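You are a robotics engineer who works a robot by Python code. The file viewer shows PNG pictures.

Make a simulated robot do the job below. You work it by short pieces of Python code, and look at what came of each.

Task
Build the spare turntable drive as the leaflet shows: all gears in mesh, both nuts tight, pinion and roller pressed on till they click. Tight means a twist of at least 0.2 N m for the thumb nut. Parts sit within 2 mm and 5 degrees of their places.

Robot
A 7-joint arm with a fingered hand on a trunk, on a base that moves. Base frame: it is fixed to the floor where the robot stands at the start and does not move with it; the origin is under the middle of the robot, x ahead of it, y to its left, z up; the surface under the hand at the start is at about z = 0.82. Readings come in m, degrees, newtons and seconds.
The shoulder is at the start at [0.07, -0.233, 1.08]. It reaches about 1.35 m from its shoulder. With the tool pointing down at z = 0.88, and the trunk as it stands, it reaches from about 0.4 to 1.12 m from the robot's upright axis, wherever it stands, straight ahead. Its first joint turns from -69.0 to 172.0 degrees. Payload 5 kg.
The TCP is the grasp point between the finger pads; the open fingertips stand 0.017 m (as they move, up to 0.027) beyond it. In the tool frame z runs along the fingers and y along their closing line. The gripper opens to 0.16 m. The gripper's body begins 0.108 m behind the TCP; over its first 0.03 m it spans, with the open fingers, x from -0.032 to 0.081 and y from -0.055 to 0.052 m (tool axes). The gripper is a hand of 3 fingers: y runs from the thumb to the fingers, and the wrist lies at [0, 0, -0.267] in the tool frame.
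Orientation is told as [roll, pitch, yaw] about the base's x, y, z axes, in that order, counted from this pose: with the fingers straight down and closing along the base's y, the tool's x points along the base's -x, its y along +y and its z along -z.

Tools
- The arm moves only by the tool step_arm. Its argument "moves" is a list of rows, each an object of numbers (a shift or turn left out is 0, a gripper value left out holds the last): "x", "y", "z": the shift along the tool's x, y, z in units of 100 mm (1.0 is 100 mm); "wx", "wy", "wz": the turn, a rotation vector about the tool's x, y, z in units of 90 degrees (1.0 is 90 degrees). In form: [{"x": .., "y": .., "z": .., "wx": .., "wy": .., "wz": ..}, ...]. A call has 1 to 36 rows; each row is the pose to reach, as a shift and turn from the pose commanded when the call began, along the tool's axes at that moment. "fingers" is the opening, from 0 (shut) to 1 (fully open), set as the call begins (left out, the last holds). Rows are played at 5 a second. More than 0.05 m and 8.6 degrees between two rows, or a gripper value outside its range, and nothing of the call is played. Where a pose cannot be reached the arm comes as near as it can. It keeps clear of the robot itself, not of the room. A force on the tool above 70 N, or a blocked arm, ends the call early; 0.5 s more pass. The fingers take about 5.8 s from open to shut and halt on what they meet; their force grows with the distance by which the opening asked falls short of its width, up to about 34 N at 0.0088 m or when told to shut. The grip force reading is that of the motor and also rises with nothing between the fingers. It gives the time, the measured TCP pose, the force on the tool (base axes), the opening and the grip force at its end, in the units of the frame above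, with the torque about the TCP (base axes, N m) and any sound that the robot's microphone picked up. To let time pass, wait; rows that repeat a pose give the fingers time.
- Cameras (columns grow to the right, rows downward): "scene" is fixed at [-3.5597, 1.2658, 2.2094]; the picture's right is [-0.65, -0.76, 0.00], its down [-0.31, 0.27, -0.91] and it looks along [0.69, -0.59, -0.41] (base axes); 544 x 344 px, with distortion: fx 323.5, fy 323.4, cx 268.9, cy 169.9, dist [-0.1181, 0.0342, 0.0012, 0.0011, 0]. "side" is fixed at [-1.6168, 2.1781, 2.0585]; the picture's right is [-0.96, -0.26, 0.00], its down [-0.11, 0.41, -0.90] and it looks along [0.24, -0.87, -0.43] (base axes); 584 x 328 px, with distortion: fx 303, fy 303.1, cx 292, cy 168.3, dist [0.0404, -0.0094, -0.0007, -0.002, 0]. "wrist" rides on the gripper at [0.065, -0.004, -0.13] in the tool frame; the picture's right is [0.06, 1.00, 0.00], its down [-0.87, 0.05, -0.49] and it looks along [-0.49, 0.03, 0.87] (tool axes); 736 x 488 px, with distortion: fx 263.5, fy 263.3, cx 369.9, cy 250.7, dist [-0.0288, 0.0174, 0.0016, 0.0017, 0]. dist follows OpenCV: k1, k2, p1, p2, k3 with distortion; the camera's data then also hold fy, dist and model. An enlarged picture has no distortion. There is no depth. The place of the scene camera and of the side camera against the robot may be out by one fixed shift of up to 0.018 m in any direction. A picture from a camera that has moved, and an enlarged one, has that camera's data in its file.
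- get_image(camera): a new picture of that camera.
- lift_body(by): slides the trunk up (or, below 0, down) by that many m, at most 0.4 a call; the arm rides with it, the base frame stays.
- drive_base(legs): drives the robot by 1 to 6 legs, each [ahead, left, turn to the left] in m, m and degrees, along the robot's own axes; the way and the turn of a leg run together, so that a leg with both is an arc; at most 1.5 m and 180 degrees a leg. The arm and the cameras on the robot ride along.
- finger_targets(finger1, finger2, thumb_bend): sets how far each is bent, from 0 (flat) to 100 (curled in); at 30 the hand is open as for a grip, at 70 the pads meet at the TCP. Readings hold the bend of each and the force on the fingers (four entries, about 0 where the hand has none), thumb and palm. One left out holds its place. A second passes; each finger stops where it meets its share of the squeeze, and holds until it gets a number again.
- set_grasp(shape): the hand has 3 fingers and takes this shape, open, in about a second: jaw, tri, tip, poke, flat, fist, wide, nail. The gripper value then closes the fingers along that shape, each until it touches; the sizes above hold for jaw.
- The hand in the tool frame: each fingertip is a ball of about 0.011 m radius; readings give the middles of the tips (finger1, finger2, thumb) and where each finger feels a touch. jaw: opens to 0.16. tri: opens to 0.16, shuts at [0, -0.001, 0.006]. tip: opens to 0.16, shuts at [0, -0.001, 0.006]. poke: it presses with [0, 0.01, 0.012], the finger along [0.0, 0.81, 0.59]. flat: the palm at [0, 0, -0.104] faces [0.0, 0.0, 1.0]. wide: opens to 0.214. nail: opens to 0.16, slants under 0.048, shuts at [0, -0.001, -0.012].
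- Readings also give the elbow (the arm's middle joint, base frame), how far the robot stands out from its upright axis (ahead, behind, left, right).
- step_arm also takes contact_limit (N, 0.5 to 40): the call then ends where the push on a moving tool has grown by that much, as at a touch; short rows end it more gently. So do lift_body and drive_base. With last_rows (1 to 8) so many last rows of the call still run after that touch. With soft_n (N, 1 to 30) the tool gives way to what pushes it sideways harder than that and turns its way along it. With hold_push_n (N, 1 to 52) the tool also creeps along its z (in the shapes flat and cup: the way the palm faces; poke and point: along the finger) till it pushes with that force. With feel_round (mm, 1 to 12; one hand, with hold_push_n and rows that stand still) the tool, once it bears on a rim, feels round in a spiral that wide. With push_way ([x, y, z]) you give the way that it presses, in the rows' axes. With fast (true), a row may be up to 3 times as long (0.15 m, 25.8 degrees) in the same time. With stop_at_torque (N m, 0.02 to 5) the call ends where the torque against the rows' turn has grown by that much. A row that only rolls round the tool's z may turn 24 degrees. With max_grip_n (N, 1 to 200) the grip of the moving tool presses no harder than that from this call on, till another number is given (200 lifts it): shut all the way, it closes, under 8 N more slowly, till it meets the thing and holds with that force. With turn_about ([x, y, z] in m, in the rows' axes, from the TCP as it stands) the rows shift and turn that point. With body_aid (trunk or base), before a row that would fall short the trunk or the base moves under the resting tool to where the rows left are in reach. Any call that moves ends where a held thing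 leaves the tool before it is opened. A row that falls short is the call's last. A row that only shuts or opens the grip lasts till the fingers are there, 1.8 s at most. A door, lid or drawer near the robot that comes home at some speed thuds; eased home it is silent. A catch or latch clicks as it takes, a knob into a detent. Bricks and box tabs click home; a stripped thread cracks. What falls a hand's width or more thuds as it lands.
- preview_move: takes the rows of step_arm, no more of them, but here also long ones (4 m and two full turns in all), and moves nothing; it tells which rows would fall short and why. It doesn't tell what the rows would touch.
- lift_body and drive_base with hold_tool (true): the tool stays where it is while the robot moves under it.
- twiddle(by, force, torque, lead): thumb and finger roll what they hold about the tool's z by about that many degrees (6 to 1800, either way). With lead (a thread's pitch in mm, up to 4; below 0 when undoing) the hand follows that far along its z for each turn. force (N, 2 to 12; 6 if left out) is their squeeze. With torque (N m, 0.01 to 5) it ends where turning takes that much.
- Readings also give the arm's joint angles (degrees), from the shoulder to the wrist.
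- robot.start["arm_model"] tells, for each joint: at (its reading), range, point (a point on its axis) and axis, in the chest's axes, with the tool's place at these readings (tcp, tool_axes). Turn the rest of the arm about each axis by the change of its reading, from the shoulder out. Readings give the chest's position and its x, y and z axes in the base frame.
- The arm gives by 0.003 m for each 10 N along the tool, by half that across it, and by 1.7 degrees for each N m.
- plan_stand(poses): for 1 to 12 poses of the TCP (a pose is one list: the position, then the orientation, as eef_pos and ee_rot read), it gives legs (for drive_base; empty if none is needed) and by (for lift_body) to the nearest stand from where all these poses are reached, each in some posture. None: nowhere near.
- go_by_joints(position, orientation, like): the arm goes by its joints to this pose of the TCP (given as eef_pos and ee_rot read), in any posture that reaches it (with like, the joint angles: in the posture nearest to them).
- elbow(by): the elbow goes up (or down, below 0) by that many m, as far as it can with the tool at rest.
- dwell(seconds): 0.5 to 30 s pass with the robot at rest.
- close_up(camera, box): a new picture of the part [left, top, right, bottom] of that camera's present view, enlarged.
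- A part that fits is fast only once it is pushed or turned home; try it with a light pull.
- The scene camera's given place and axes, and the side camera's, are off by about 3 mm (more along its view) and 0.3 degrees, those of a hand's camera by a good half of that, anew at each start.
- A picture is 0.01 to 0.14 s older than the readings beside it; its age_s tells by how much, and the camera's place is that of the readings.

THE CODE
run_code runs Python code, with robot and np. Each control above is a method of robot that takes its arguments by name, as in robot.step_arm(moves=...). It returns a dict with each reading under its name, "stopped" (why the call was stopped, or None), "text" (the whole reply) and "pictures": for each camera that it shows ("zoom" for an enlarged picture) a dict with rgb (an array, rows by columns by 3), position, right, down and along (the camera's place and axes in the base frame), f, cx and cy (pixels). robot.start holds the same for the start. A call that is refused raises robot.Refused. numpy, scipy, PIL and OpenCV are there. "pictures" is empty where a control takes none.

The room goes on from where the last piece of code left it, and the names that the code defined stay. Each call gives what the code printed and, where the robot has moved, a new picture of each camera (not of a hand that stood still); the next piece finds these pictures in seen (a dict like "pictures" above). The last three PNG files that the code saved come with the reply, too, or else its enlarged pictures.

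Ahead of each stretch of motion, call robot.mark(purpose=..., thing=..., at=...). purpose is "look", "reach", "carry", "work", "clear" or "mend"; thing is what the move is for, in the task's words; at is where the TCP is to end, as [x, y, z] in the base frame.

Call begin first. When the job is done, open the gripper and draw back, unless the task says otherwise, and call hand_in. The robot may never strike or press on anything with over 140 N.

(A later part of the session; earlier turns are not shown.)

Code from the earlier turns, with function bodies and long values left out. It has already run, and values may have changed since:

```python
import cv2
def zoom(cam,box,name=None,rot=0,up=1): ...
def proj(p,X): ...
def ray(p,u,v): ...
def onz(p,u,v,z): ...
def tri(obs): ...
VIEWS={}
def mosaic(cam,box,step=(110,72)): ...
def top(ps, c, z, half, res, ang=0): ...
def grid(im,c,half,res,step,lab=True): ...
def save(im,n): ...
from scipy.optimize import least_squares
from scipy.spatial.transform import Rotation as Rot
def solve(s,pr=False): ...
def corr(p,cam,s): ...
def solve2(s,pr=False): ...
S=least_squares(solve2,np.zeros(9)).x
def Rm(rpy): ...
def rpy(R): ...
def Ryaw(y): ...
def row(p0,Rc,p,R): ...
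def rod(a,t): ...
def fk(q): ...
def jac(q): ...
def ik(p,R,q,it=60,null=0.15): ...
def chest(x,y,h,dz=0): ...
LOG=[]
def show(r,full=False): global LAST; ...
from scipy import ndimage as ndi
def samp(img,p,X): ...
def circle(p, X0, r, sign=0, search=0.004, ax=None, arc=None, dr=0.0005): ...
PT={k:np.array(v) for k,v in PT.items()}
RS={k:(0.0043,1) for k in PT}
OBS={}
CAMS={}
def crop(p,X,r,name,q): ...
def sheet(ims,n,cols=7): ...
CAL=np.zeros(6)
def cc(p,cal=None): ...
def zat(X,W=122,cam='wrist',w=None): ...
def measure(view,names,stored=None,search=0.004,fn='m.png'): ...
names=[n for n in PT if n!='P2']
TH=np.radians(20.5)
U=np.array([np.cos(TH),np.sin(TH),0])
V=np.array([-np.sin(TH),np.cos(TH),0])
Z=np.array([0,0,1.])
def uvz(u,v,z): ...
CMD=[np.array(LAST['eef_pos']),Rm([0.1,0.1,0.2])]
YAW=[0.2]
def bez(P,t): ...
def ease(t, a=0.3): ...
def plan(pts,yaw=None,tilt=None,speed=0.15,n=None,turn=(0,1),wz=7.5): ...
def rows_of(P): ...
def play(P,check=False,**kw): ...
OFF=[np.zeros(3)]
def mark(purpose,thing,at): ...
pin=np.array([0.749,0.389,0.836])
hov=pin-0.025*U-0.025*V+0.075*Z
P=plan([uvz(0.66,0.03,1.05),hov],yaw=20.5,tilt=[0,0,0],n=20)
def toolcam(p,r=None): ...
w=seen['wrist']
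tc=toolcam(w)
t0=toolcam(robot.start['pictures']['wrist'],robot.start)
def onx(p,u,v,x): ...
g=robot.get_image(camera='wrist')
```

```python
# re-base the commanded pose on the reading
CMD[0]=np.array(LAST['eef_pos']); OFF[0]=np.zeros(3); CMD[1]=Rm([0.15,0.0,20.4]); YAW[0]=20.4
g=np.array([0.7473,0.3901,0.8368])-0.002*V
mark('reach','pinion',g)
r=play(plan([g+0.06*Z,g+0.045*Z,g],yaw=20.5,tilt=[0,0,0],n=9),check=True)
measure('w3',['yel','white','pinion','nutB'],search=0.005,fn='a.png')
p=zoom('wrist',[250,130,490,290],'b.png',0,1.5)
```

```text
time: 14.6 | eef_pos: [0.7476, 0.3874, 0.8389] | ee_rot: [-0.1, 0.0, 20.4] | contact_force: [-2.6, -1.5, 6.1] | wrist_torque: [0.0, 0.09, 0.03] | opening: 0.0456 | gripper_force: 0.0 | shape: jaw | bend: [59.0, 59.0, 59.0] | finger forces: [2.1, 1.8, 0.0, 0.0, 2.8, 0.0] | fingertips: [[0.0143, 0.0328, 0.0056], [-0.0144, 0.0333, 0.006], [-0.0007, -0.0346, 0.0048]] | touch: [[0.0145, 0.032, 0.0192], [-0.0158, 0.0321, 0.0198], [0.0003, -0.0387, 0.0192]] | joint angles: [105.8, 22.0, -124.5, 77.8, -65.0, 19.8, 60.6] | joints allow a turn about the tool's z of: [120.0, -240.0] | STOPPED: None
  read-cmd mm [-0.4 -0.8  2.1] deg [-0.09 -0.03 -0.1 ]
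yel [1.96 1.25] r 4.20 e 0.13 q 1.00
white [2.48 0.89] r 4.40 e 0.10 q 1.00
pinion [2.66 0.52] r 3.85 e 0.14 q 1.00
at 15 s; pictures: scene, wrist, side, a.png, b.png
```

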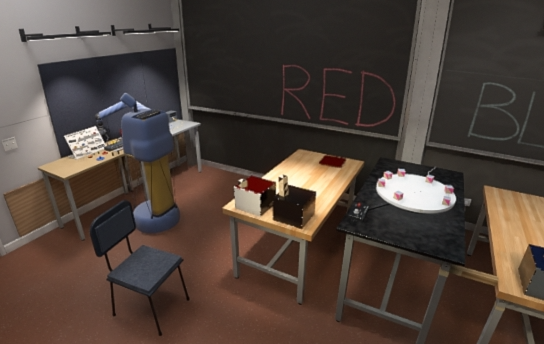

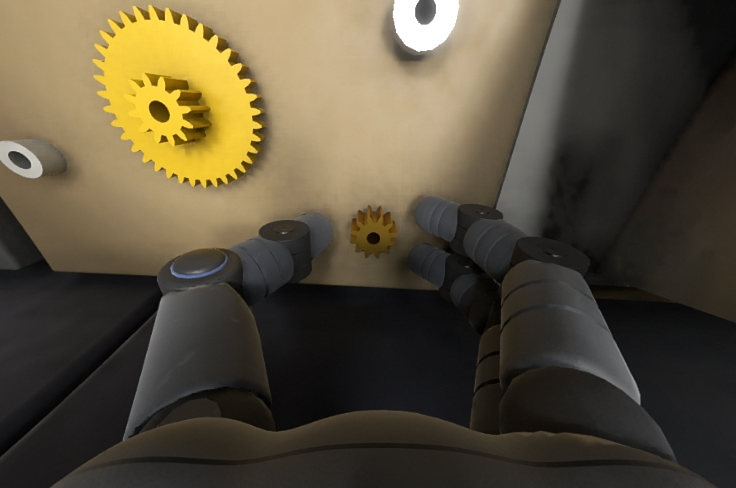

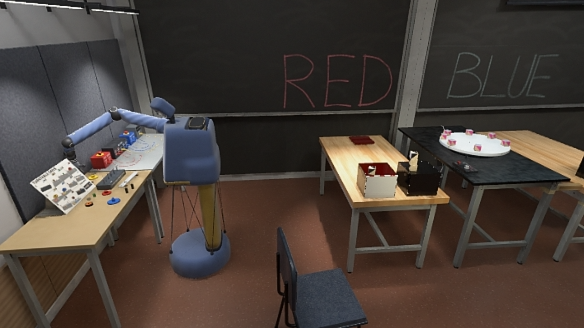

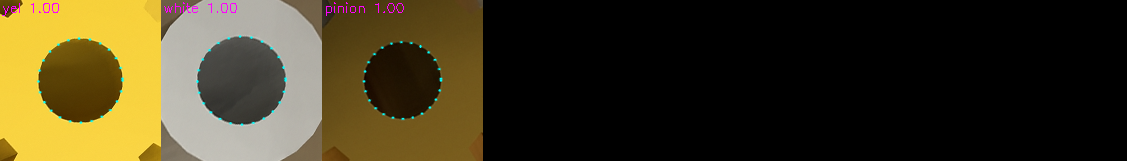

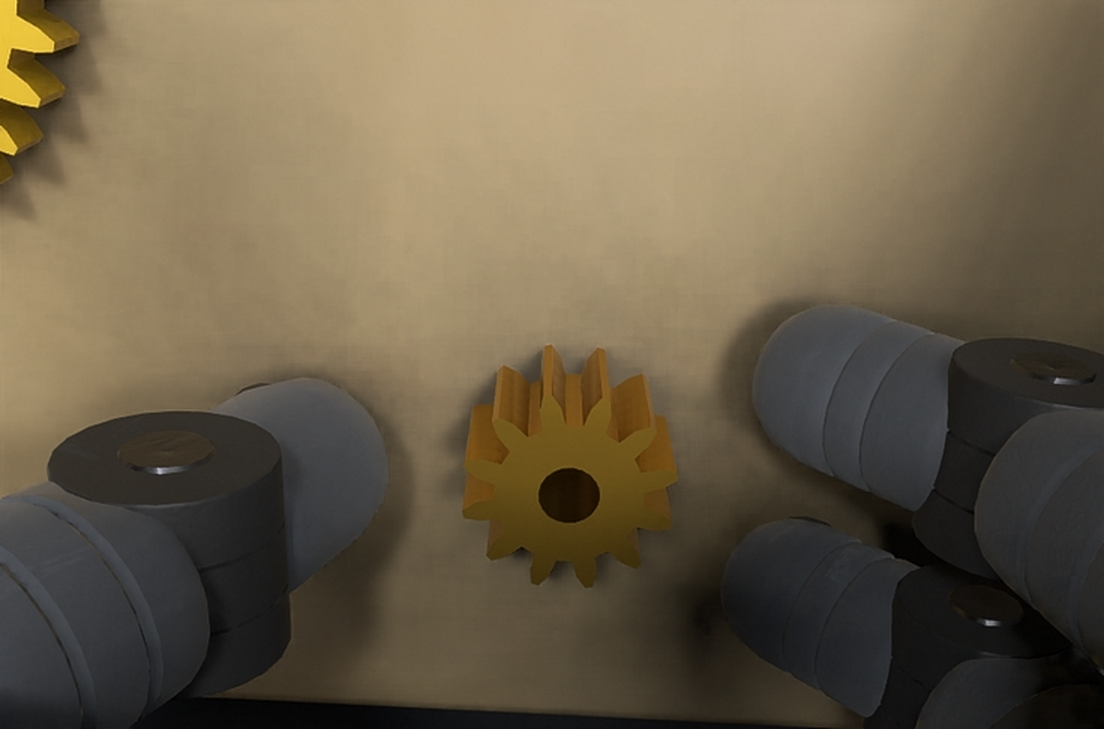

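```python
POSE={};RAD={}
EQ=[('red','yel'),('nutA','nutB'),('h1','h5'),('h2','h4'),('h3','h1'),('h2','h3'),('A1','A2'),('P1','P2')]
ZFIX={}
def orth(M):
    a,_,b=np.linalg.svd(M); return a@b
def ba(pr=True,fixcal=False):
    global CAL
    vs=sorted({v for v,n in OBS}); ns=sorted({n for v,n in OBS}); keys=list(OBS)
    iv=np.array([vs.index(v) for v,n in keys]); jn=np.array([ns.index(n) for v,n in keys])
    D=np.array([OBS[k][0] for k in keys]); AR=np.array([OBS[k][1] for k in keys])
    CP=np.array([CAMS[v][0] for v in vs]); CR=np.array([orth(CAMS[v][1]) for v in vs])
    def un(x):
        cal=x[:6]; e=x[6:6+6*len(vs)].reshape(-1,6); X=x[6+6*len(vs):].reshape(-1,4)
        # reading error: shift and a turn about the TCP
        E=Rot.from_rotvec(e[:,3:]).as_matrix(); lever=CR@np.array([0.0005,0.006,-0.1465])
        pos=CP+CR@cal[:3]+e[:,:3]+np.einsum('nij,nj->ni',E,lever)-lever
        return cal,e,X,pos,E@CR@Rot.from_rotvec(cal[3:]).as_matrix()
    def f(x):
        cal,e,X,pos,R=un(x); d=np.einsum('nji,nj->ni',R[iv],X[jn,:3]-pos[iv]); L=np.linalg.norm(d,axis=1)
        r1=((d/L[:,None]-D)/0.00015).ravel(); r1=np.sign(r1)*np.sqrt(2*4*(np.sqrt(1+r1**2/4)-1))
        ex=[(X[ns.index(a),2]-X[ns.index(b),2])/0.0001 for a,b in EQ if a in ns and b in ns]+[(X[ns.index(a),2]-z)/s for a,(z,s) in ZFIX.items()]
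        return np.r_[r1,(X[jn,3]/L-AR)/0.0003,(e[:,:3]/0.0007).ravel(),(e[:,3:]/0.003).ravel(),cal[:3]/0.0018,cal[3:]/0.003,ex,(X[:,2]-[PT[n][2] for n in ns])/0.02]
    x0=np.r_[CAL,np.zeros(6*len(vs)),np.concatenate([np.r_[PT[n],RS[n][0]] for n in ns])]
    s=least_squares(f,x0,x_scale=0.001); cal,e,X,pos,R=un(s.x); CAL=cal.copy()
    sd=np.sqrt(np.diag(np.linalg.inv(s.jac.T@s.jac)))
    for i,v in enumerate(vs): POSE[v]=(pos[i],R[i],e[i])
    for i,n in enumerate(ns): PT[n]=X[i,:3].copy(); RAD[n]=X[i,3]
    print('cal mm',(cal[:3]*1000).round(2),'+-',(sd[:3]*1000).round(2),'deg',np.degrees(cal[3:]).round(2),'rms',np.sqrt(np.mean(s.fun[:3*len(keys)]**2)).round(2))
    for i,v in list(enumerate(vs))[0 if pr else -2:]: print(v,(e[i,:3]*1000).round(2),np.degrees(e[i,3:]).round(2))
    if pr:
        for i,n in enumerate(ns): print(n,(X[i]*1000).round(2),(sd[6+6*len(vs)+4*i:][:3]*1000).round(2))
ba()
pc=cc(p); a=onz(pc,550/1.5,400/1.5,PT['pinion'][2]); 
for z in(0.816,0.818,0.82,0.822): print(z,a,onz(pc,549/1.5,346/1.5,z))
```

```text
cal mm [-0.46 -0.74 -0.51] +- [1.71 1.67 1.73] deg [ 0.07  0.05 -0.03] rms 0.24
w0 [0.71 0.48 0.38] [-0.04 -0.11  0.01]
w1 [-0.99 -0.17 -0.67] [-0.    0.16  0.03]
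w2 [ 1.01 -0.64 -0.14] [ 0.06 -0.05  0.01]
w3 [-0.73  0.33  0.43] [0.01 0.08 0.01]
A1 [495.05 333.58 921.2    2.76] [ 3.32  2.04 10.37]
A2 [512.02 288.53 921.2    2.75] [ 3.84  3.09 10.37]
A3 [534.19 234.71 910.21   2.84] [ 5.46  5.66 13.29]
M [480.89 375.22 882.16   2.65] [ 3.59  1.92 15.78]
P1 [465.54 409.53 933.04   2.94] [ 3.31  3.1  15.65]
green [450.94 536.66 836.9    4.44] [ 2.55  8.84 19.26]
h1 [355.45 358.35 834.09   4.74] [2.1  2.01 8.14]
h2 [372.61 296.04 834.09  11.83] [1.97 2.44 8.14]
h3 [387.17 243.11 834.09   4.73] [1.93 3.22 8.14]
h4 [400.25 195.98 834.09   4.72] [1.93 4.07 8.14]
h5 [422.3  115.94 834.09   4.72] [2.05 5.63 8.14]
nutA [445.28 590.56 832.72   4.31] [1.64 1.98 1.91]
nutB [648.07 366.24 832.72   4.29] [1.71 1.79 1.91]
pinion [747.9  389.   834.68   3.89] [1.74 1.78 1.95]
red [394.14 475.86 842.32   4.19] [1.65 1.99 1.91]
roller [383.79 648.22 831.21   8.18] [ 2.16 14.59 19.92]
white [783.93 205.14 828.29   4.41] [1.99 2.05 2.  ]
yel [726.29 277.22 842.32   4.21] [1.83 1.91 1.91]
0.816 [0.7376 0.3811 0.8347] [0.7375 0.3809 0.816 ]
0.818 [0.7376 0.3811 0.8347] [0.7368 0.3806 0.818 ]
0.82 [0.7376 0.3811 0.8347] [0.7362 0.3803 0.82  ]
0.822 [0.7376 0.3811 0.8347] [0.7355 0.38   0.822 ]
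at 15 s; pictures: none, as the robot has not moved
```

```python
TC=dict(position=np.array([0.0666,-0.004,-0.1304])); M_=orth(np.c_[(tc['right']+t0['right'])/2,(tc['down']+t0['down'])/2,(tc['along']+t0['along'])/2]); TC['right'],TC['down'],TC['along']=M_.T; TCR=M_
def intool(p,cal=None):
    q=dict(p); q.update(TC); return cc(q,cal)
def tips(r=None,fn='a.png'):
    r=r or LAST; ims=[];out=[]
    for i,t in enumerate(np.array(r['fingertips'])):
        u,v=proj(intool(seen['wrist'],np.zeros(6)),t); p=intool(zoom('wrist',[int(u)-61,int(v)-40,int(u)+61,int(v)+41]),np.zeros(6))
        d=t-p['position']; d/=np.linalg.norm(d); f=np.array([0,-0.55 if i<2 else 0.3,0.83]); e1=f-(f@d)*d; e1/=np.linalg.norm(e1); e2=np.cross(d,e1)
        X,rr,e,q=circle(p,t,0.011,0,0.004,(e1,e2),np.arange(-80,81,2.),dr=0.001)
        im=p['rgb'].copy()
        for a in np.arange(0,6.28,.1):
            cv2.circle(im,tuple(proj(p,X+rr*(np.cos(a)*e1+np.sin(a)*e2)).round().astype(int)),1,(0,255,255),-1)
            cv2.circle(im,tuple(proj(p,t+0.011*(np.cos(a)*e1+np.sin(a)*e2)).round().astype(int)),1,(255,0,0),-1)
        ims.append(im[:,150:600]); print(i,TCR.T@(X-t)*1000,rr,e,q); out.append((t,X,rr))
    save(np.hstack(ims),fn); return out
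T1=tips()
```

```text
0 [ 0.8611 -0.9253 -0.3212] 0.010011684126165816 0.6331465047145828 0.7283950617283951
1 [ 0.0955 -0.3087 -0.0085] 0.009675867753892823 0.4737974503160907 0.7777777777777778
2 [ 2.555  -1.054   0.5243] 0.01113319477011939 0.7414545008448736 0.6049382716049383
at 15 s; pictures: a.png
```

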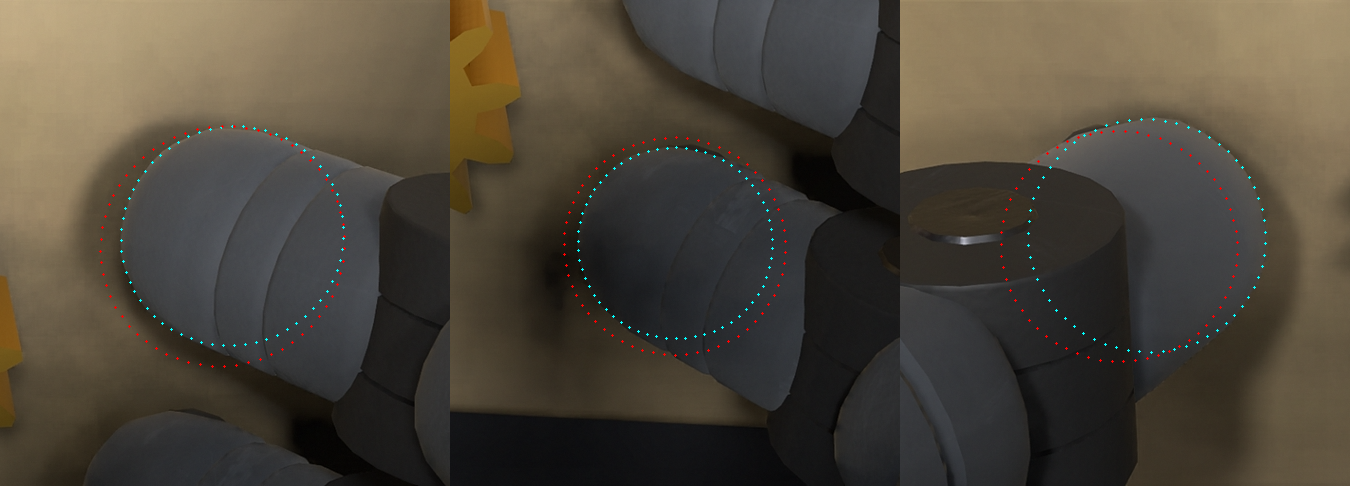

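```python
import inspect
TIPOFF=np.array([0.0012,-0.0008])
def ba(pr=True):
    global CAL
    vs=sorted({v for v,n in OBS},key=lambda s:int(s[1:])); ns=sorted({n for v,n in OBS}); keys=list(OBS)
    iv=np.array([vs.index(v) for v,n in keys]); jn=np.array([ns.index(n) for v,n in keys])
    D=np.array([OBS[k][0] for k in keys]); AR=np.array([OBS[k][1] for k in keys])
    CP=np.array([CAMS[v][0] for v in vs]); CR=np.array([orth(CAMS[v][1]) for v in vs]); lv=TCR.T@TC['position']
    def un(x):
        cal=x[:6]; e=x[6:6+6*len(vs)].reshape(-1,6); X=x[6+6*len(vs):].reshape(-1,4)
        E=Rot.from_rotvec(e[:,3:]).as_matrix(); lever=CR@lv
        pos=CP+CR@cal[:3]+e[:,:3]+np.einsum('nij,nj->ni',E,lever)-lever
        return cal,e,X,pos,E@CR@Rot.from_rotvec(cal[3:]).as_matrix()
    def f(x):
        cal,e,X,pos,R=un(x); d=np.einsum('nji,nj->ni',R[iv],X[jn,:3]-pos[iv]); L=np.linalg.norm(d,axis=1)
        r1=((d/L[:,None]-D)/0.00012).ravel(); r1=r1/(1+r1**2/9)**0.25
        ex=[(X[ns.index(a),2]-X[ns.index(b),2])/0.0001 for a,b in EQ if a in ns and b in ns]+[(X[ns.index(a),2]-z)/s for a,(z,s) in ZFIX.items()]
        tip=(-cal[:3]-np.cross(cal[3:],[0,0,0.15]))[:2]
        return np.r_[r1,(X[jn,3]/L-AR)/0.0003,(e[:,:3]/0.0007).ravel(),(e[:,3:]/0.0025).ravel(),cal[:3]/[0.0018,0.0018,0.003],cal[3:]/0.003,ex,(tip-TIPOFF)/0.0006,(X[:,2]-[PT[n][2] for n in ns])/0.01]
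    x0=np.r_[CAL,np.zeros(6*len(vs)),np.concatenate([np.r_[PT[n],RS[n][0]] for n in ns])]
    s=least_squares(f,x0,x_scale=0.001); cal,e,X,pos,R=un(s.x); CAL=cal.copy()
    sd=np.sqrt(np.diag(np.linalg.inv(s.jac.T@s.jac)))
    for i,v in enumerate(vs): POSE[v]=(pos[i],R[i],e[i])
    for i,n in enumerate(ns): PT[n]=X[i,:3].copy(); RAD[n]=X[i,3]
    print('cal mm',(cal[:3]*1000).round(2),'+-',(sd[:3]*1000).round(2),'deg',np.degrees(cal[3:]).round(2),'rms',np.sqrt(np.mean(s.fun[:3*len(keys)]**2)).round(2))
    rr=np.linalg.norm(s.fun[:3*len(keys)].reshape(-1,3),axis=1); print('large:',[(k,round(a,1)) for k,a in zip(keys,rr) if a>3])
    for i,v in list(enumerate(vs))[0 if pr else -2:]: print(v,(e[i,:3]*1000).round(2),np.degrees(e[i,3:]).round(2))
    if pr:
        for i,n in enumerate(ns): print(n,(X[i]*1000).round(2),(sd[6+6*len(vs)+4*i:][:3]*1000).round(2))
for n,z in dict(P1=.929,P2=.929,M=.8885,A1=.92,A2=.92,A3=.917,green=.8435,roller=.8336,h1=.839,h2=.839,h3=.839,h4=.839,h5=.839).items(): PT[n][2]=z
ZFIX['pinion']=(0.8385,0.0008)
ba(False)
def vtool(view):
    pos,R,_=POSE[view]; t=intool({}); Rt=R@np.c_[t['right'],t['down'],t['along']].T
    return pos-Rt@t['position'],Rt
tp,Rt=vtool('w3'); print(tp,rpy(Rt),PT['pinion'],'in tool',Rt.T@(PT['pinion']-tp)*1000)
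```

```text
cal mm [-1.24  0.79 -3.51] +- [0.63 0.62 1.23] deg [ 0.04  0.05 -0.02] rms 0.3
large: []
w2 [ 0.98 -0.65 -0.02] [ 0.05 -0.03  0.01]
w3 [-0.72  0.32  0.52] [0.01 0.08 0.01]
[0.7486 0.3874 0.8391] [-0.0597 -0.0177 20.3219] [0.7481 0.3883 0.8382] in tool [0.1582 1.0113 0.9231]
at 15 s; pictures: none, as the robot has not moved
```

```python
def hold(n): return [(CMD[0].copy(),CMD[1].copy(),YAW[0])]*n
g=CMD[0]+0.0033*Z-0.0005*V
mark('reach','pinion',g)
P=plan([g],n=2); P+= [P[-1]]*4
r=play(P,fingers=0,max_grip_n=20)
measure('w4',['yel','white'],search=0.005,fn='a.png')
p=zoom('wrist',[313,195,435,276],'b.png',0,1.5)
```

```text
time: 16.3 | eef_pos: [0.7477, 0.3857, 0.8389] | ee_rot: [-0.1, 0.0, 20.7] | contact_force: [0.0, 0.7, 0.0] | mean force: [0.04, -0.44, 0.69] | wrist_torque: [0.04, -0.01, -0.01] | opening: 0.0175 | gripper_force: 19.6 | shape: jaw | bend: [65.0, 66.0, 66.0] | finger forces: [9.8, 8.7, 0.0, 0.0, 16.9, 0.0] | fingertips: [[0.0152, 0.0204, 0.0057], [-0.0146, 0.0193, 0.0064], [-0.0001, -0.0185, 0.0044]] | touch: [[0.0102, 0.015, 0.0062], [-0.0103, 0.0139, 0.0054], [0.0, -0.01, 0.0044]] | joint angles: [105.9, 22.1, -124.5, 77.9, -65.1, 19.7, 60.6] | joints allow a turn about the tool's z of: [120.0, -240.0] | STOPPED: None
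  read-cmd mm [-0.5 -2.1 -1.2] deg [-0.09 -0.04  0.2 ]
yel [-0.01 -0.27] r 4.23 e 0.13 q 1.00
white [ 0.13 -0.23] r 4.43 e 0.09 q 1.00
at 16 s; pictures: scene, wrist, side, a.png, b.png
```

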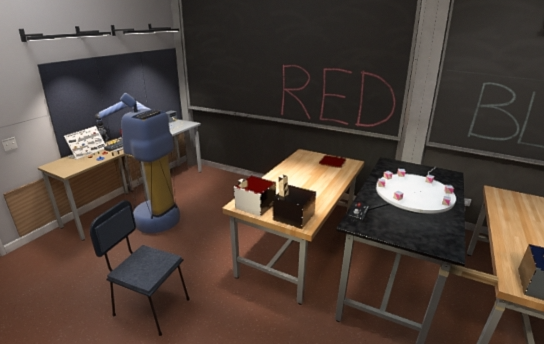

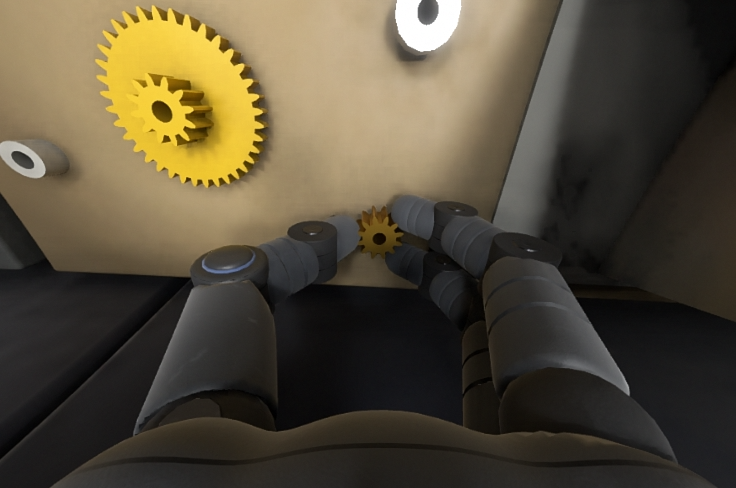

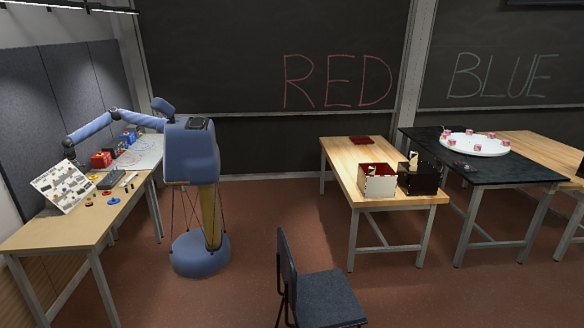

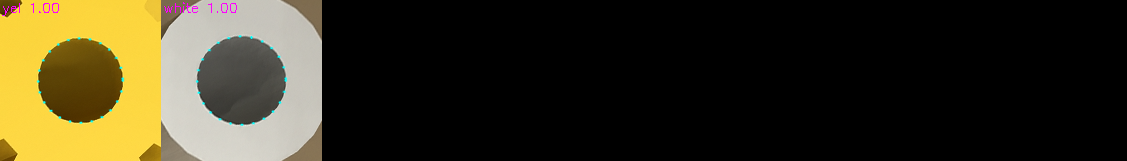

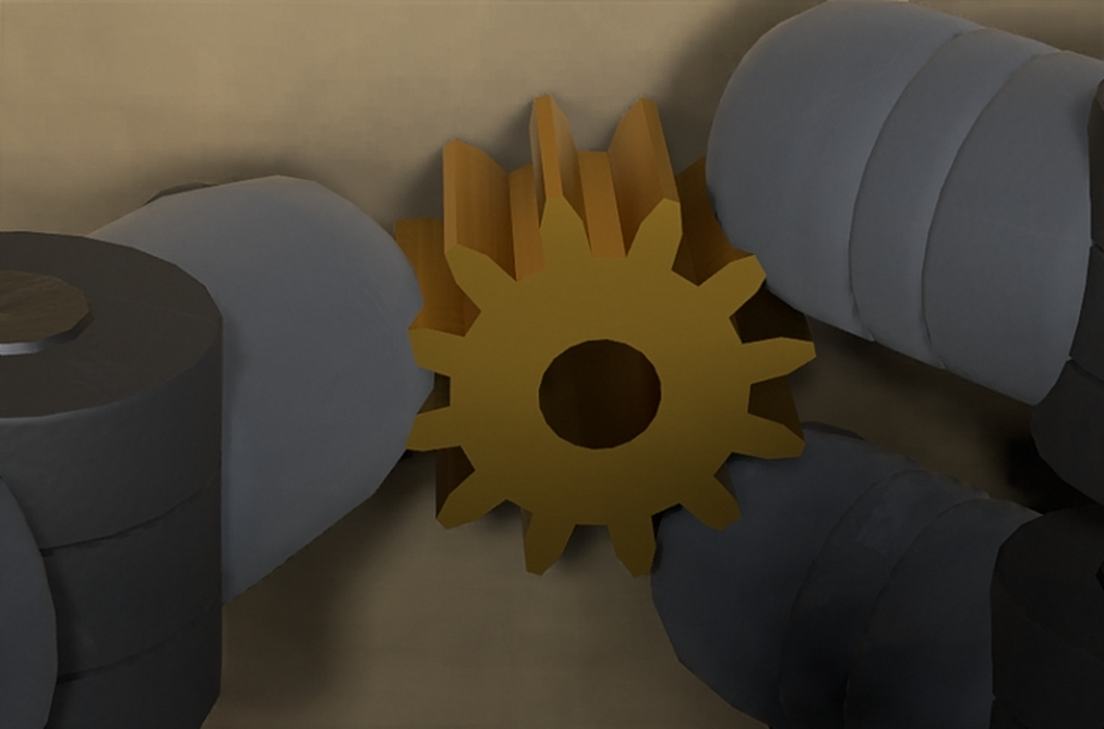

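```python
def seg(a,b,n,m=0.15):
    a=np.array(a,float);b=np.array(b,float); t=np.linspace(m,1-m,n)[:,None] if n>1 else np.array([[.5]]); return np.c_[a+(b-a)*t,np.tile((b-a)/np.linalg.norm(b-a),(n,1))]
def circ(r,z,n=48,a0=0,a1=2*np.pi):
    a=a0+(a1-a0)*(np.arange(n)+.5)/n; return np.c_[r*np.cos(a),r*np.sin(a),np.full(n,z),-np.sin(a),np.cos(a),np.zeros(n)]
def rz(E,a):
    R=rod([0,0,1],a); return np.c_[E[:,:3]@R.T,E[:,3:]@R.T]
def teeth(N,sh,z,ks=None,tiponly=False,n=3):
    r0,w0,r1,w1,r2,w2=np.array(sh)/1000
    T=[seg([r1,-w1,z],[r2,-w2,z],n),seg([r2,-w2,z],[r2,w2,z],2,.3),seg([r2,w2,z],[r1,w1,z],n)]
    if not tiponly:
        T+=[seg([r0,-w0,z],[r1,-w1,z],n),seg([r1,w1,z],[r0,w0,z],n),seg([r0,w0,z],rod([0,0,1],2*np.pi/N)@[r0,-w0,z],2,.3)]
    T=np.vstack(T); return np.vstack([rz(T,2*np.pi*k/N) for k in (range(N) if ks is None else ks)])
def fitm(ps,model,X,R,sh=(),free='xyzabc',ranges=(12,6,3,2,2),fn=None,thr=4,pr=True,mask=None,up=1.5):
    if isinstance(ps,dict): ps=[ps]
    imgs=[ndi.gaussian_filter(p['rgb'].astype(float),(0.8,0.8,0)) for p in ps]
    idx=['xyzabc'.index(c) for c in free]; X=np.array(X,float); sh=np.array(sh,float); nf=len(idx)
    def un(x):
        d=np.zeros(6); d[idx]=x[:nf]; return X+d[:3]/1000,Rot.from_rotvec(np.radians(d[3:])).as_matrix()@R,sh+x[nf:]
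    def pts(x):
        X1,R1,s1=un(x); E=model(s1); return X1+E[:,:3]@R1.T,E[:,3:]@R1.T
    x=np.zeros(nf+len(sh))
    for k in ranges:
        P,T=pts(x); dat=[]
        for p,img in zip(ps,imgs):
            uv=proj(p,P); t=proj(p,P+1e-5*T)-uv; t/=np.linalg.norm(t,axis=1)[:,None]+1e-12; nn=np.c_[-t[:,1],t[:,0]]
            o=np.arange(-k,k+.01,.25); q=uv[:,None]+o[None,:,None]*nn[:,None]
            def sm(q): return sum(np.stack([ndi.map_coordinates(img[...,c],[(q+j*t[:,None])[...,1],(q+j*t[:,None])[...,0]],order=1,mode='nearest') for c in range(3)],-1) for j in(-1.5,0,1.5))/3
            G=np.linalg.norm(sm(q+.8*nn[:,None])-sm(q-.8*nn[:,None]),axis=-1)
            pk=np.zeros_like(G,bool); pk[:,1:-1]=(G[:,1:-1]>=G[:,:-2])&(G[:,1:-1]>=G[:,2:])
            Gs=np.where(pk&(G>thr),np.sqrt(G)*np.exp(-.5*(o/k)**2),0); j=Gs.argmax(1); h,w=img.shape[:2]
            ok=(Gs.max(1)>0)&(uv[:,0]>3)&(uv[:,0]<w-4)&(uv[:,1]>3)&(uv[:,1]<h-4)
            if mask is not None: ok&=mask(p,P)
            dat.append((p,ok,q[np.arange(len(j)),j],nn))
        def f(x):
            P,_=pts(x); return np.concatenate([((proj(p,P[ok])-q[ok])*nn[ok]).sum(1) for p,ok,q,nn in dat]+[x*0.02])
        s=least_squares(f,x,loss='cauchy',f_scale=max(0.5,k/5)); x=s.x
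    X1,R1,s1=un(x); e=s.fun[:-len(x)]; sd=np.sqrt(np.diag(np.linalg.pinv(s.jac.T@s.jac)))*0.5
    if pr: print('fit X',(X1*1000).round(2),'axis deg',np.degrees(R1[:2,2]).round(2),'phase',np.degrees(np.arctan2(R1[1,0],R1[0,0])).round(2),'sh',s1.round(2),'| med %.2f inl %d/%d'%(np.median(np.abs(e)),(np.abs(e)<1).sum(),len(P)),'sd',sd.round(2))
    if fn:
        P,_=pts(x); p,ok=dat[0][:2]; im=cv2.resize(p['rgb'],None,fx=up,fy=up,interpolation=cv2.INTER_CUBIC)
        for a,o in zip((proj(p,P)+.5)*up-.5,ok):
            if np.abs(a).max()<5000: cv2.circle(im,(int(a[0]*16),int(a[1]*16)),16,(0,255,255) if o else (255,0,255),-1,cv2.LINE_AA,4)
        save(im,fn)
    return X1,R1,s1,(np.abs(e)<1).sum()
def vcam(p,view):
    q=dict(p); q['position']=POSE[view][0]; q['right'],q['down'],q['along']=POSE[view][1].T; return q
def phase(p,X,N,sh,z=0,R=np.eye(3),fixed=True):
    img=ndi.gaussian_filter(p['rgb'].astype(float),(0.8,0.8,0)); a=np.arange(0,2*np.pi,0.004); r=sh[2]/1000
    I=samp(img,p,X+np.c_[r*np.cos(a),r*np.sin(a),np.full(len(a),z)]@R.T); ref=samp(img,p,X+np.c_[(r-.004)*np.cos(a),(r-.004)*np.sin(a),np.full(len(a),z)]@R.T)
    s=np.exp(-np.linalg.norm(I-ref,axis=1)/12); return np.angle((s*np.exp(1j*N*a)).sum())/N
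ba(False)
p3=vcam(VIEWS['w3'][2],'w3'); SH12=[9.5,1.5,12,1.4,14,.6]
ph=phase(p3,PT['pinion'],12,SH12)
X,R,SH12,_=fitm(p3,lambda s:np.vstack([teeth(12,s,0),circ(RAD['pinion'],0)]),PT['pinion'],rod([0,0,1],ph),SH12,'xyc')
def facing(p,X,R,N,lim=50):
    d=R.T@(p['position']-X); a=np.arctan2(d[1],d[0]); return [k for k in range(N) if np.cos(2*np.pi*k/N-a)>np.cos(np.radians(lim))]
def g12(H,rh,ks):
    r2,w2=SH12[4]/1000,SH12[5]/1000
    return np.vstack([teeth(12,SH12,0),circ(rh,0),teeth(12,SH12,-H,ks,True)]+[rz(seg([r2,s*w2,0],[r2,s*w2,-H],8,.08),2*np.pi*k/12) for k in ks for s in(-1,1)])
ks=facing(p3,X,R,12)
X,R,H,_=fitm(p3,lambda s:g12(s[0]/1000,RAD['pinion'],ks),X,R,[19],fn='a.png'); HPIN=H[0]/1000
tp,Rt=vtool('w4'); pt=intool(p)
Xh,_,_,_=circle(pt,Rt.T@(X-tp),RAD['pinion'],1)
Xh,Rh,_,_=fitm(pt,lambda s:g12(HPIN,RAD['pinion'],ks),Xh,Rt.T@R,ranges=(16,12,8,4,2,2),fn='b.png')
```

```text
cal mm [-1.21  0.8  -3.54] +- [0.63 0.62 1.18] deg [ 0.05  0.04 -0.02] rms 0.29
large: []
w3 [-0.8   0.27  0.58] [0.01 0.08 0.03]
w4 [ 0.12  0.1  -0.1 ] [-0.01 -0.   -0.06]
fit X [748.03 388.2  838.32] axis deg [0. 0.] phase 5.4 sh [ 9.47  1.46 11.93  1.34 13.86  0.52] | med 0.23 inl 228/240 sd [0.01 0.01 0.03 0.01 0.02 0.06 0.02 0.01 0.02]
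fit X [747.93 388.15 838.55] axis deg [0.37 0.2 ] phase 5.39 sh [17.61] | med 0.02 inl 297/312 sd [0.04 0.02 0.08 0.06 0.09 0.03 0.09]
fit X [0.37 4.34 0.42] axis deg [-0.33  1.94] phase -166.27 sh [] | med 0.01 inl 281/312 sd [0.03 0.01 0.07 0.06 0.07 0.03]
at 16 s; pictures: a.png, b.png
```

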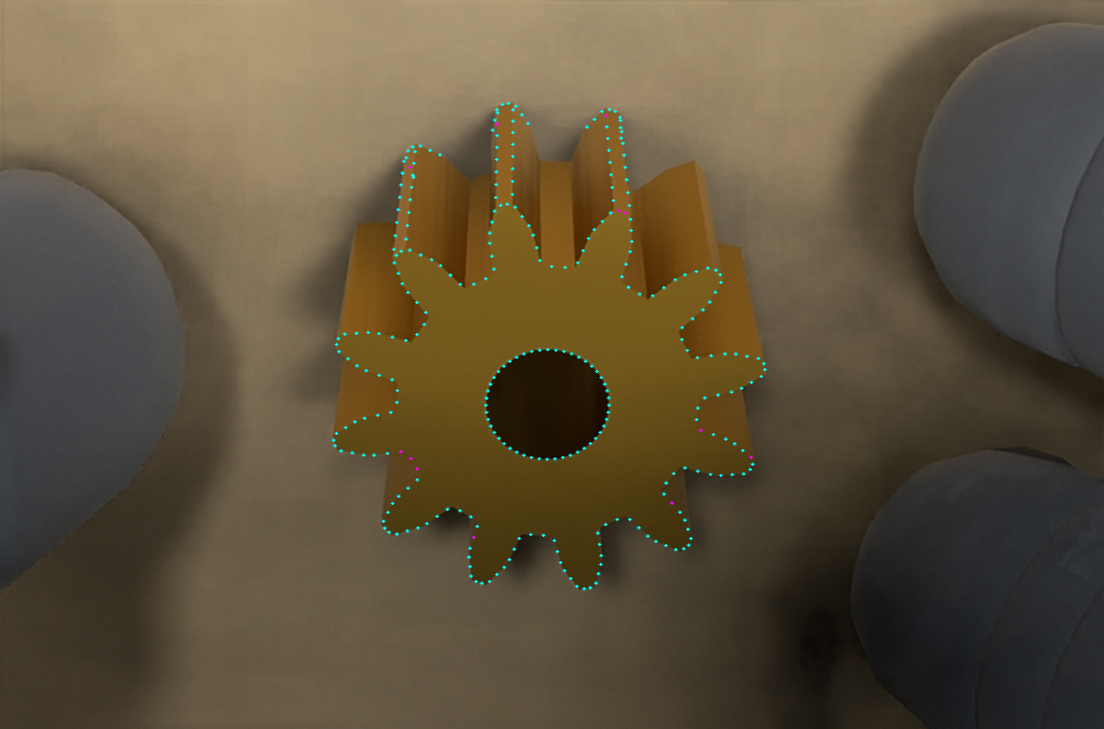

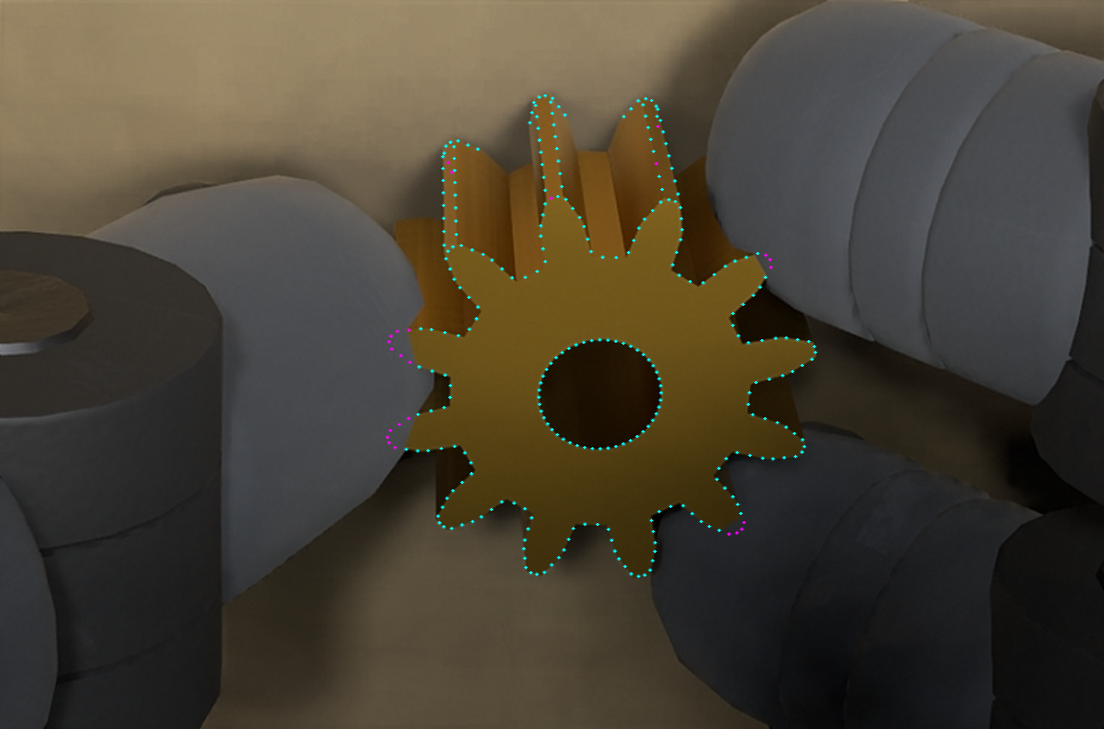

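```python
ZFIX['pinion']=(0.8377,0.0008)
def tiltfor(Rh,yaw):
    a=Ryaw(yaw)@Rh[:,2]; c=np.cross(a,Z); return c/ (np.linalg.norm(c)+1e-12)*np.arcsin(np.linalg.norm(c))
def tcpfor(Xh,Rh,yaw,Xw):
    t=tiltfor(Rh,yaw); return np.array(Xw)-Rot.from_rotvec(t).as_matrix()@Ryaw(yaw)@Xh,t
g,t=tcpfor(Xh,Rh,110.5,[PT['M'][0],PT['M'][1],0.962])
c=CMD[0]
P=plan([c+0.07*Z,c+0.13*Z-0.07*V,uvz(0.66,0.02,1.0),g+0.04*Z,g],yaw=110.5,tilt=t,n=24,turn=(0.2,1))
for q in P[::2]: print(round(q[0]@U,3),round(q[0]@V,3),round(q[0][2],3),round(q[2]))
mark('carry','pinion',g)
r=play(P,check=True)
FIX=['P1','M','A1','A2','A3','P2']; LOOSE=['yel','white','nutA','nutB','green','red','roller','h1','h2','h3','h4','h5']
measure('w5',FIX+LOOSE,search=0.005,fn='a.png')
```

```text
0.837 0.101 0.841 20
0.837 0.101 0.85 20
0.835 0.095 0.877 20
0.821 0.079 0.914 21
0.789 0.067 0.944 34
0.749 0.067 0.966 48
0.706 0.078 0.979 61
0.666 0.099 0.986 74
0.629 0.127 0.988 87
0.601 0.158 0.983 100
0.588 0.179 0.971 108
0.586 0.183 0.963 110
time: 18.3 | eef_pos: [0.738, 0.3632, 0.9136] | ee_rot: [-0.1, 0.1, 21.8] | contact_force: [0.4, 0.1, 0.5] | wrist_torque: [-0.01, 0.02, -0.01] | opening: 0.0 | gripper_force: 11.2 | shape: jaw | bend: [70.0, 70.0, 70.0] | finger forces: [0.0, 0.0, 0.0, 0.1, 0.0, 0.0] | fingertips: [[0.0148, 0.0085, 0.0078], [-0.0151, 0.0099, 0.0062], [-0.0009, -0.0089, 0.004]] | joint angles: [111.7, 24.9, -124.0, 82.3, -68.4, 22.3, 59.3] | joints allow a turn about the tool's z of: [120.0, -240.0] | stopped in row 8: the held thing left the tool; the commanded pose is now the measured one | STOPPED: stopped in row 8: the held thing left the tool; the commanded pose is now the measured one
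  resync: planned end [0.485  0.3763 0.9623] read [0.738  0.3632 0.9136]
yel [-0.65  1.83] r 4.20 e 0.09 q 1.00
white [-0.75  1.96] r 4.41 e 0.09 q 1.00
nutB [-0.47  1.56] r 4.28 e 0.13 q 1.00
at 18 s; pictures: scene, wrist, side, a.png
```

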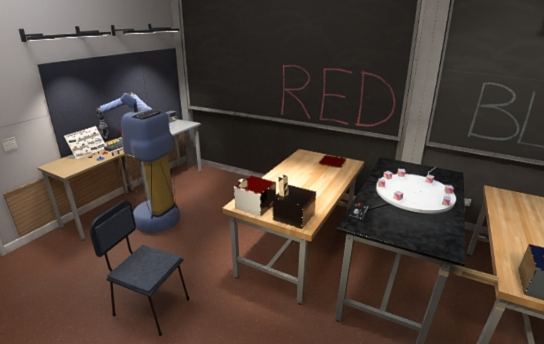

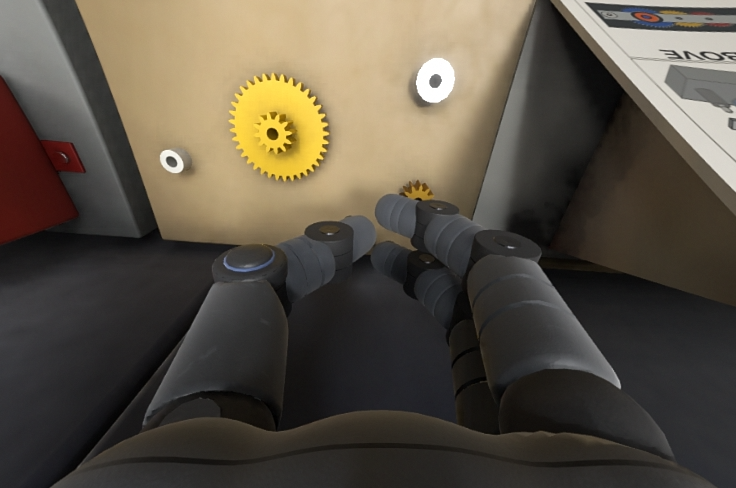

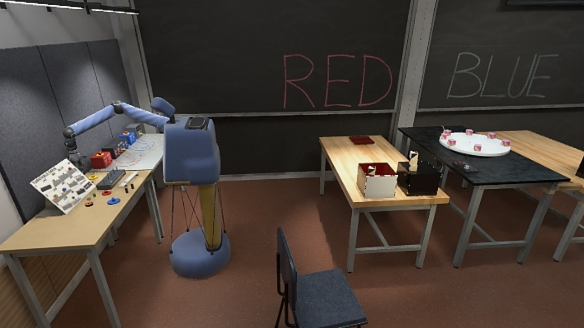

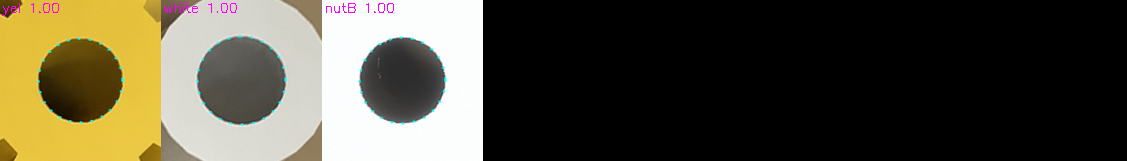

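```python
def sync(r=None):
    r=r or LAST; CMD[0]=np.array(r['eef_pos']); CMD[1]=Rm(r['ee_rot']); OFF[0]=np.zeros(3)
    y=r['ee_rot'][2]; q=r['joint angles']; guess=90-q[6]; YAW[0]=y+360*round((guess-y)/360)
def play(P,check=False,**kw):
    rows=rows_of(P)
    if check:
        t=robot.preview_move(moves=rows)['text']
        if 'every row' not in t: print('PREVIEW',t); raise Exception('preview')
    r=show(robot.step_arm(moves=rows,**kw))
    if r['stopped'] or 'hold_push_n' in kw or 'soft_n' in kw:
        print('  resync: planned end',P[-1][0]); sync(r)
    else:
        CMD[0]=P[-1][0].copy();CMD[1]=P[-1][1].copy();YAW[0]=P[-1][2]; OFF[0]=np.array(r['eef_pos'])-CMD[0]
        print('  read-cmd mm',(OFF[0]*1000).round(1),'deg',np.degrees(Rot.from_matrix(Rm(r['ee_rot'])@CMD[1].T).as_rotvec()).round(2))
    return r
sync(); print(YAW)
ba(False)
p=zoom('wrist',[355,160,477,241],'a.png',0,1.5); pc=vcam(p,'w5')
X0=onz(vcam(seen['wrist'],'w5'),419,201,PT['pinion'][2]); print(X0,X0-PT['pinion'],X0@U,X0@V)
zoom('scene',[85,115,130,143],'b.png',0,2)
```

```text
[21.8]
cal mm [-1.25  0.73 -2.98] +- [0.63 0.61 1.15] deg [ 0.06  0.06 -0.08] rms 0.28
large: []
w4 [-0.03  0.44 -0.23] [-0.01 -0.02 -0.06]
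w5 [ 0.46 -1.32  0.41] [ 0.01  0.02 -0.01]
[0.7264 0.3987 0.8377] [-0.0216  0.0101  0.    ] 0.8200160408487635 0.11906791606348559
at 18 s; pictures: a.png, b.png
```

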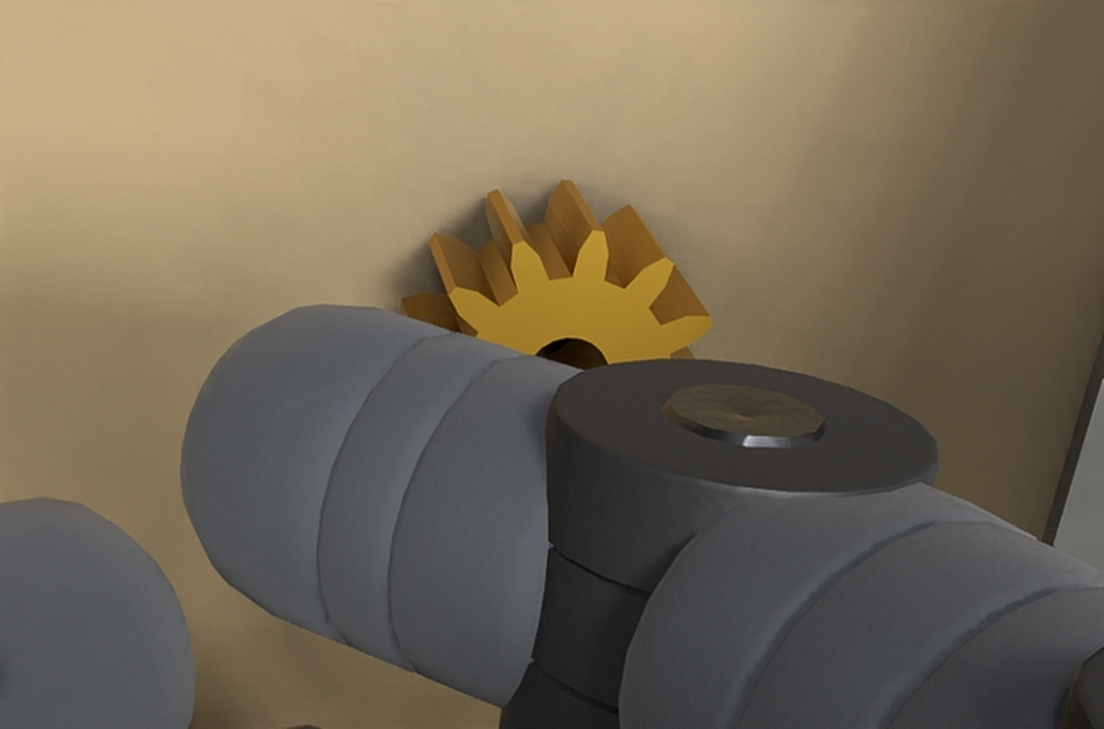

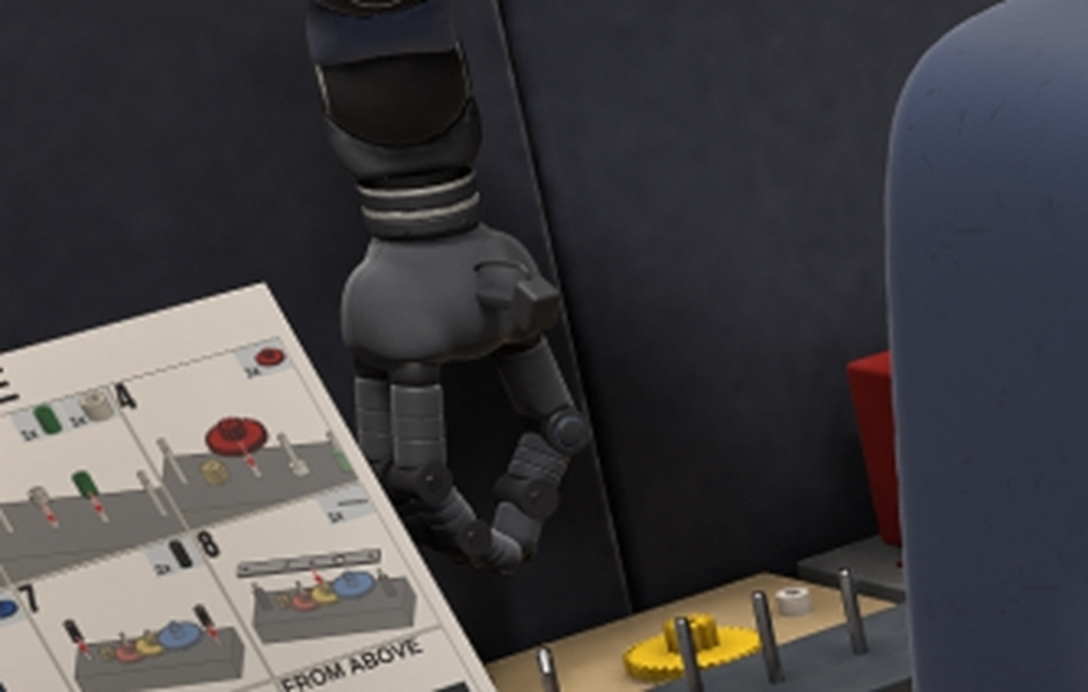

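```python
ph=np.arctan2(*(onz(pc,596/1.5,231/1.5,X0[2])-X0)[1::-1])
ks5=facing(pc,X0,rod([0,0,1],ph),12,60)
X5,R5,_,_=fitm(pc,lambda s:g12(HPIN,RAD['pinion'],ks5),X0,rod([0,0,1],ph),free='xyc',mask=lambda p,P:proj(p,P)[:,1]<236,fn='b.png')
def enh(im): return (np.clip(im/255.,0,1)**0.5*255).astype(np.uint8)
ims=[enh(top(pc,X5,X5[2],0.008,0.00004))]+[enh(top(vcam(VIEWS[v][2],v),PT['pinion'],PT['pinion'][2],0.008,0.00004)) for v in('w2','w3')]
save(np.hstack(ims),'a.png')
for l in LOG[-3:]: print(l['text'],'\n')
```

```text
fit X [727.42 398.16 837.68] axis deg [0. 0.] phase -161.17 sh [] | med 0.25 inl 163/336 sd [0.01 0.02 0.08]
time: 14.6
eef_pos: [0.7476, 0.3874, 0.8389]
ee_rot: [-0.1, 0.0, 20.4]
contact_force: [-2.6, -1.5, 6.1]
wrist_torque: [0.0, 0.09, 0.03]
opening: 0.0456
gripper_force: 0.0
shape: jaw
bend: [59.0, 59.0, 59.0]
finger forces: [2.1, 1.8, 0.0, 0.0, 2.8, 0.0]
fingertips: [[0.0143, 0.0328, 0.0056], [-0.0144, 0.0333, 0.006], [-0.0007, -0.0346, 0.0048]]
touch: [[0.0145, 0.032, 0.0192], [-0.0158, 0.0321, 0.0198], [0.0003, -0.0387, 0.0192]]
joint angles: [105.8, 22.0, -124.5, 77.8, -65.0, 19.8, 60.6]
elbow: [0.5539, 0.0278, 1.3545]
joints allow a turn about the tool's z of: [120.0, -240.0]
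trunk travel left (down, up): [-0.62, 0.32]
robot x, y, heading: [-0.1557, 0.1571, 25.4]
stands out: [0.978, 0.28, 0.28, 0.521]
chest position: [-0.1494, 0.1526, 1.229]
chest axes: [[0.904, 0.4274, -0.005], [-0.4274, 0.904, 0.0031], [0.0058, -0.0006, 1.0]] 

time: 16.3
eef_pos: [0.7477, 0.3857, 0.8389]
ee_rot: [-0.1, 0.0, 20.7]
contact_force: [0.0, 0.7, 0.0]
mean force: [0.04, -0.44, 0.69]
wrist_torque: [0.04, -0.01, -0.01]
opening: 0.0175
gripper_force: 19.6
shape: jaw
bend: [65.0, 66.0, 66.0]
finger forces: [9.8, 8.7, 0.0, 0.0, 16.9, 0.0]
fingertips: [[0.0152, 0.0204, 0.0057], [-0.0146, 0.0193, 0.0064], [-0.0001, -0.0185, 0.0044]]
touch: [[0.0102, 0.015, 0.0062], [-0.0103, 0.0139, 0.0054], [0.0, -0.01, 0.0044]]
joint angles: [105.9, 22.1, -124.5, 77.9, -65.1, 19.7, 60.6]
elbow: [0.5517, 0.0277, 1.3546]
joints allow a turn about the tool's z of: [120.0, -240.0]
trunk travel left (down, up): [-0.62, 0.32]
robot x, y, heading: [-0.1557, 0.1571, 25.4]
stands out: [0.978, 0.28, 0.28, 0.522]
chest position: [-0.148, 0.1516, 1.2286]
chest axes: [[0.9041, 0.4274, -0.0056], [-0.4274, 0.9041, 0.0031], [0.0064, -0.0004, 1.0]] 

time: 18.3
eef_pos: [0.738, 0.3632, 0.9136]
ee_rot: [-0.1, 0.1, 21.8]
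contact_force: [0.4, 0.1, 0.5]
wrist_torque: [-0.01, 0.02, -0.01]
opening: 0.0
gripper_force: 11.2
shape: jaw
bend: [70.0, 70.0, 70.0]
finger forces: [0.0, 0.0, 0.0, 0.1, 0.0, 0.0]
fingertips: [[0.0148, 0.0085, 0.0078], [-0.0151, 0.0099, 0.0062], [-0.0009, -0.0089, 0.004]]
joint angles: [111.7, 24.9, -124.0, 82.3, -68.4, 22.3, 59.3]
elbow: [0.543, -0.0029, 1.404]
joints allow a turn about the tool's z of: [120.0, -240.0]
trunk travel left (down, up): [-0.62, 0.32]
robot x, y, heading: [-0.1557, 0.1571, 25.4]
stands out: [0.962, 0.28, 0.28, 0.547]
chest position: [-0.148, 0.1517, 1.2289]
chest axes: [[0.904, 0.4274, -0.0056], [-0.4274, 0.9041, 0.003], [0.0064, -0.0003, 1.0]]
stopped in row 8: the held thing left the tool; the commanded pose is now the measured one
at 18 s; pictures: b.png, a.png
```

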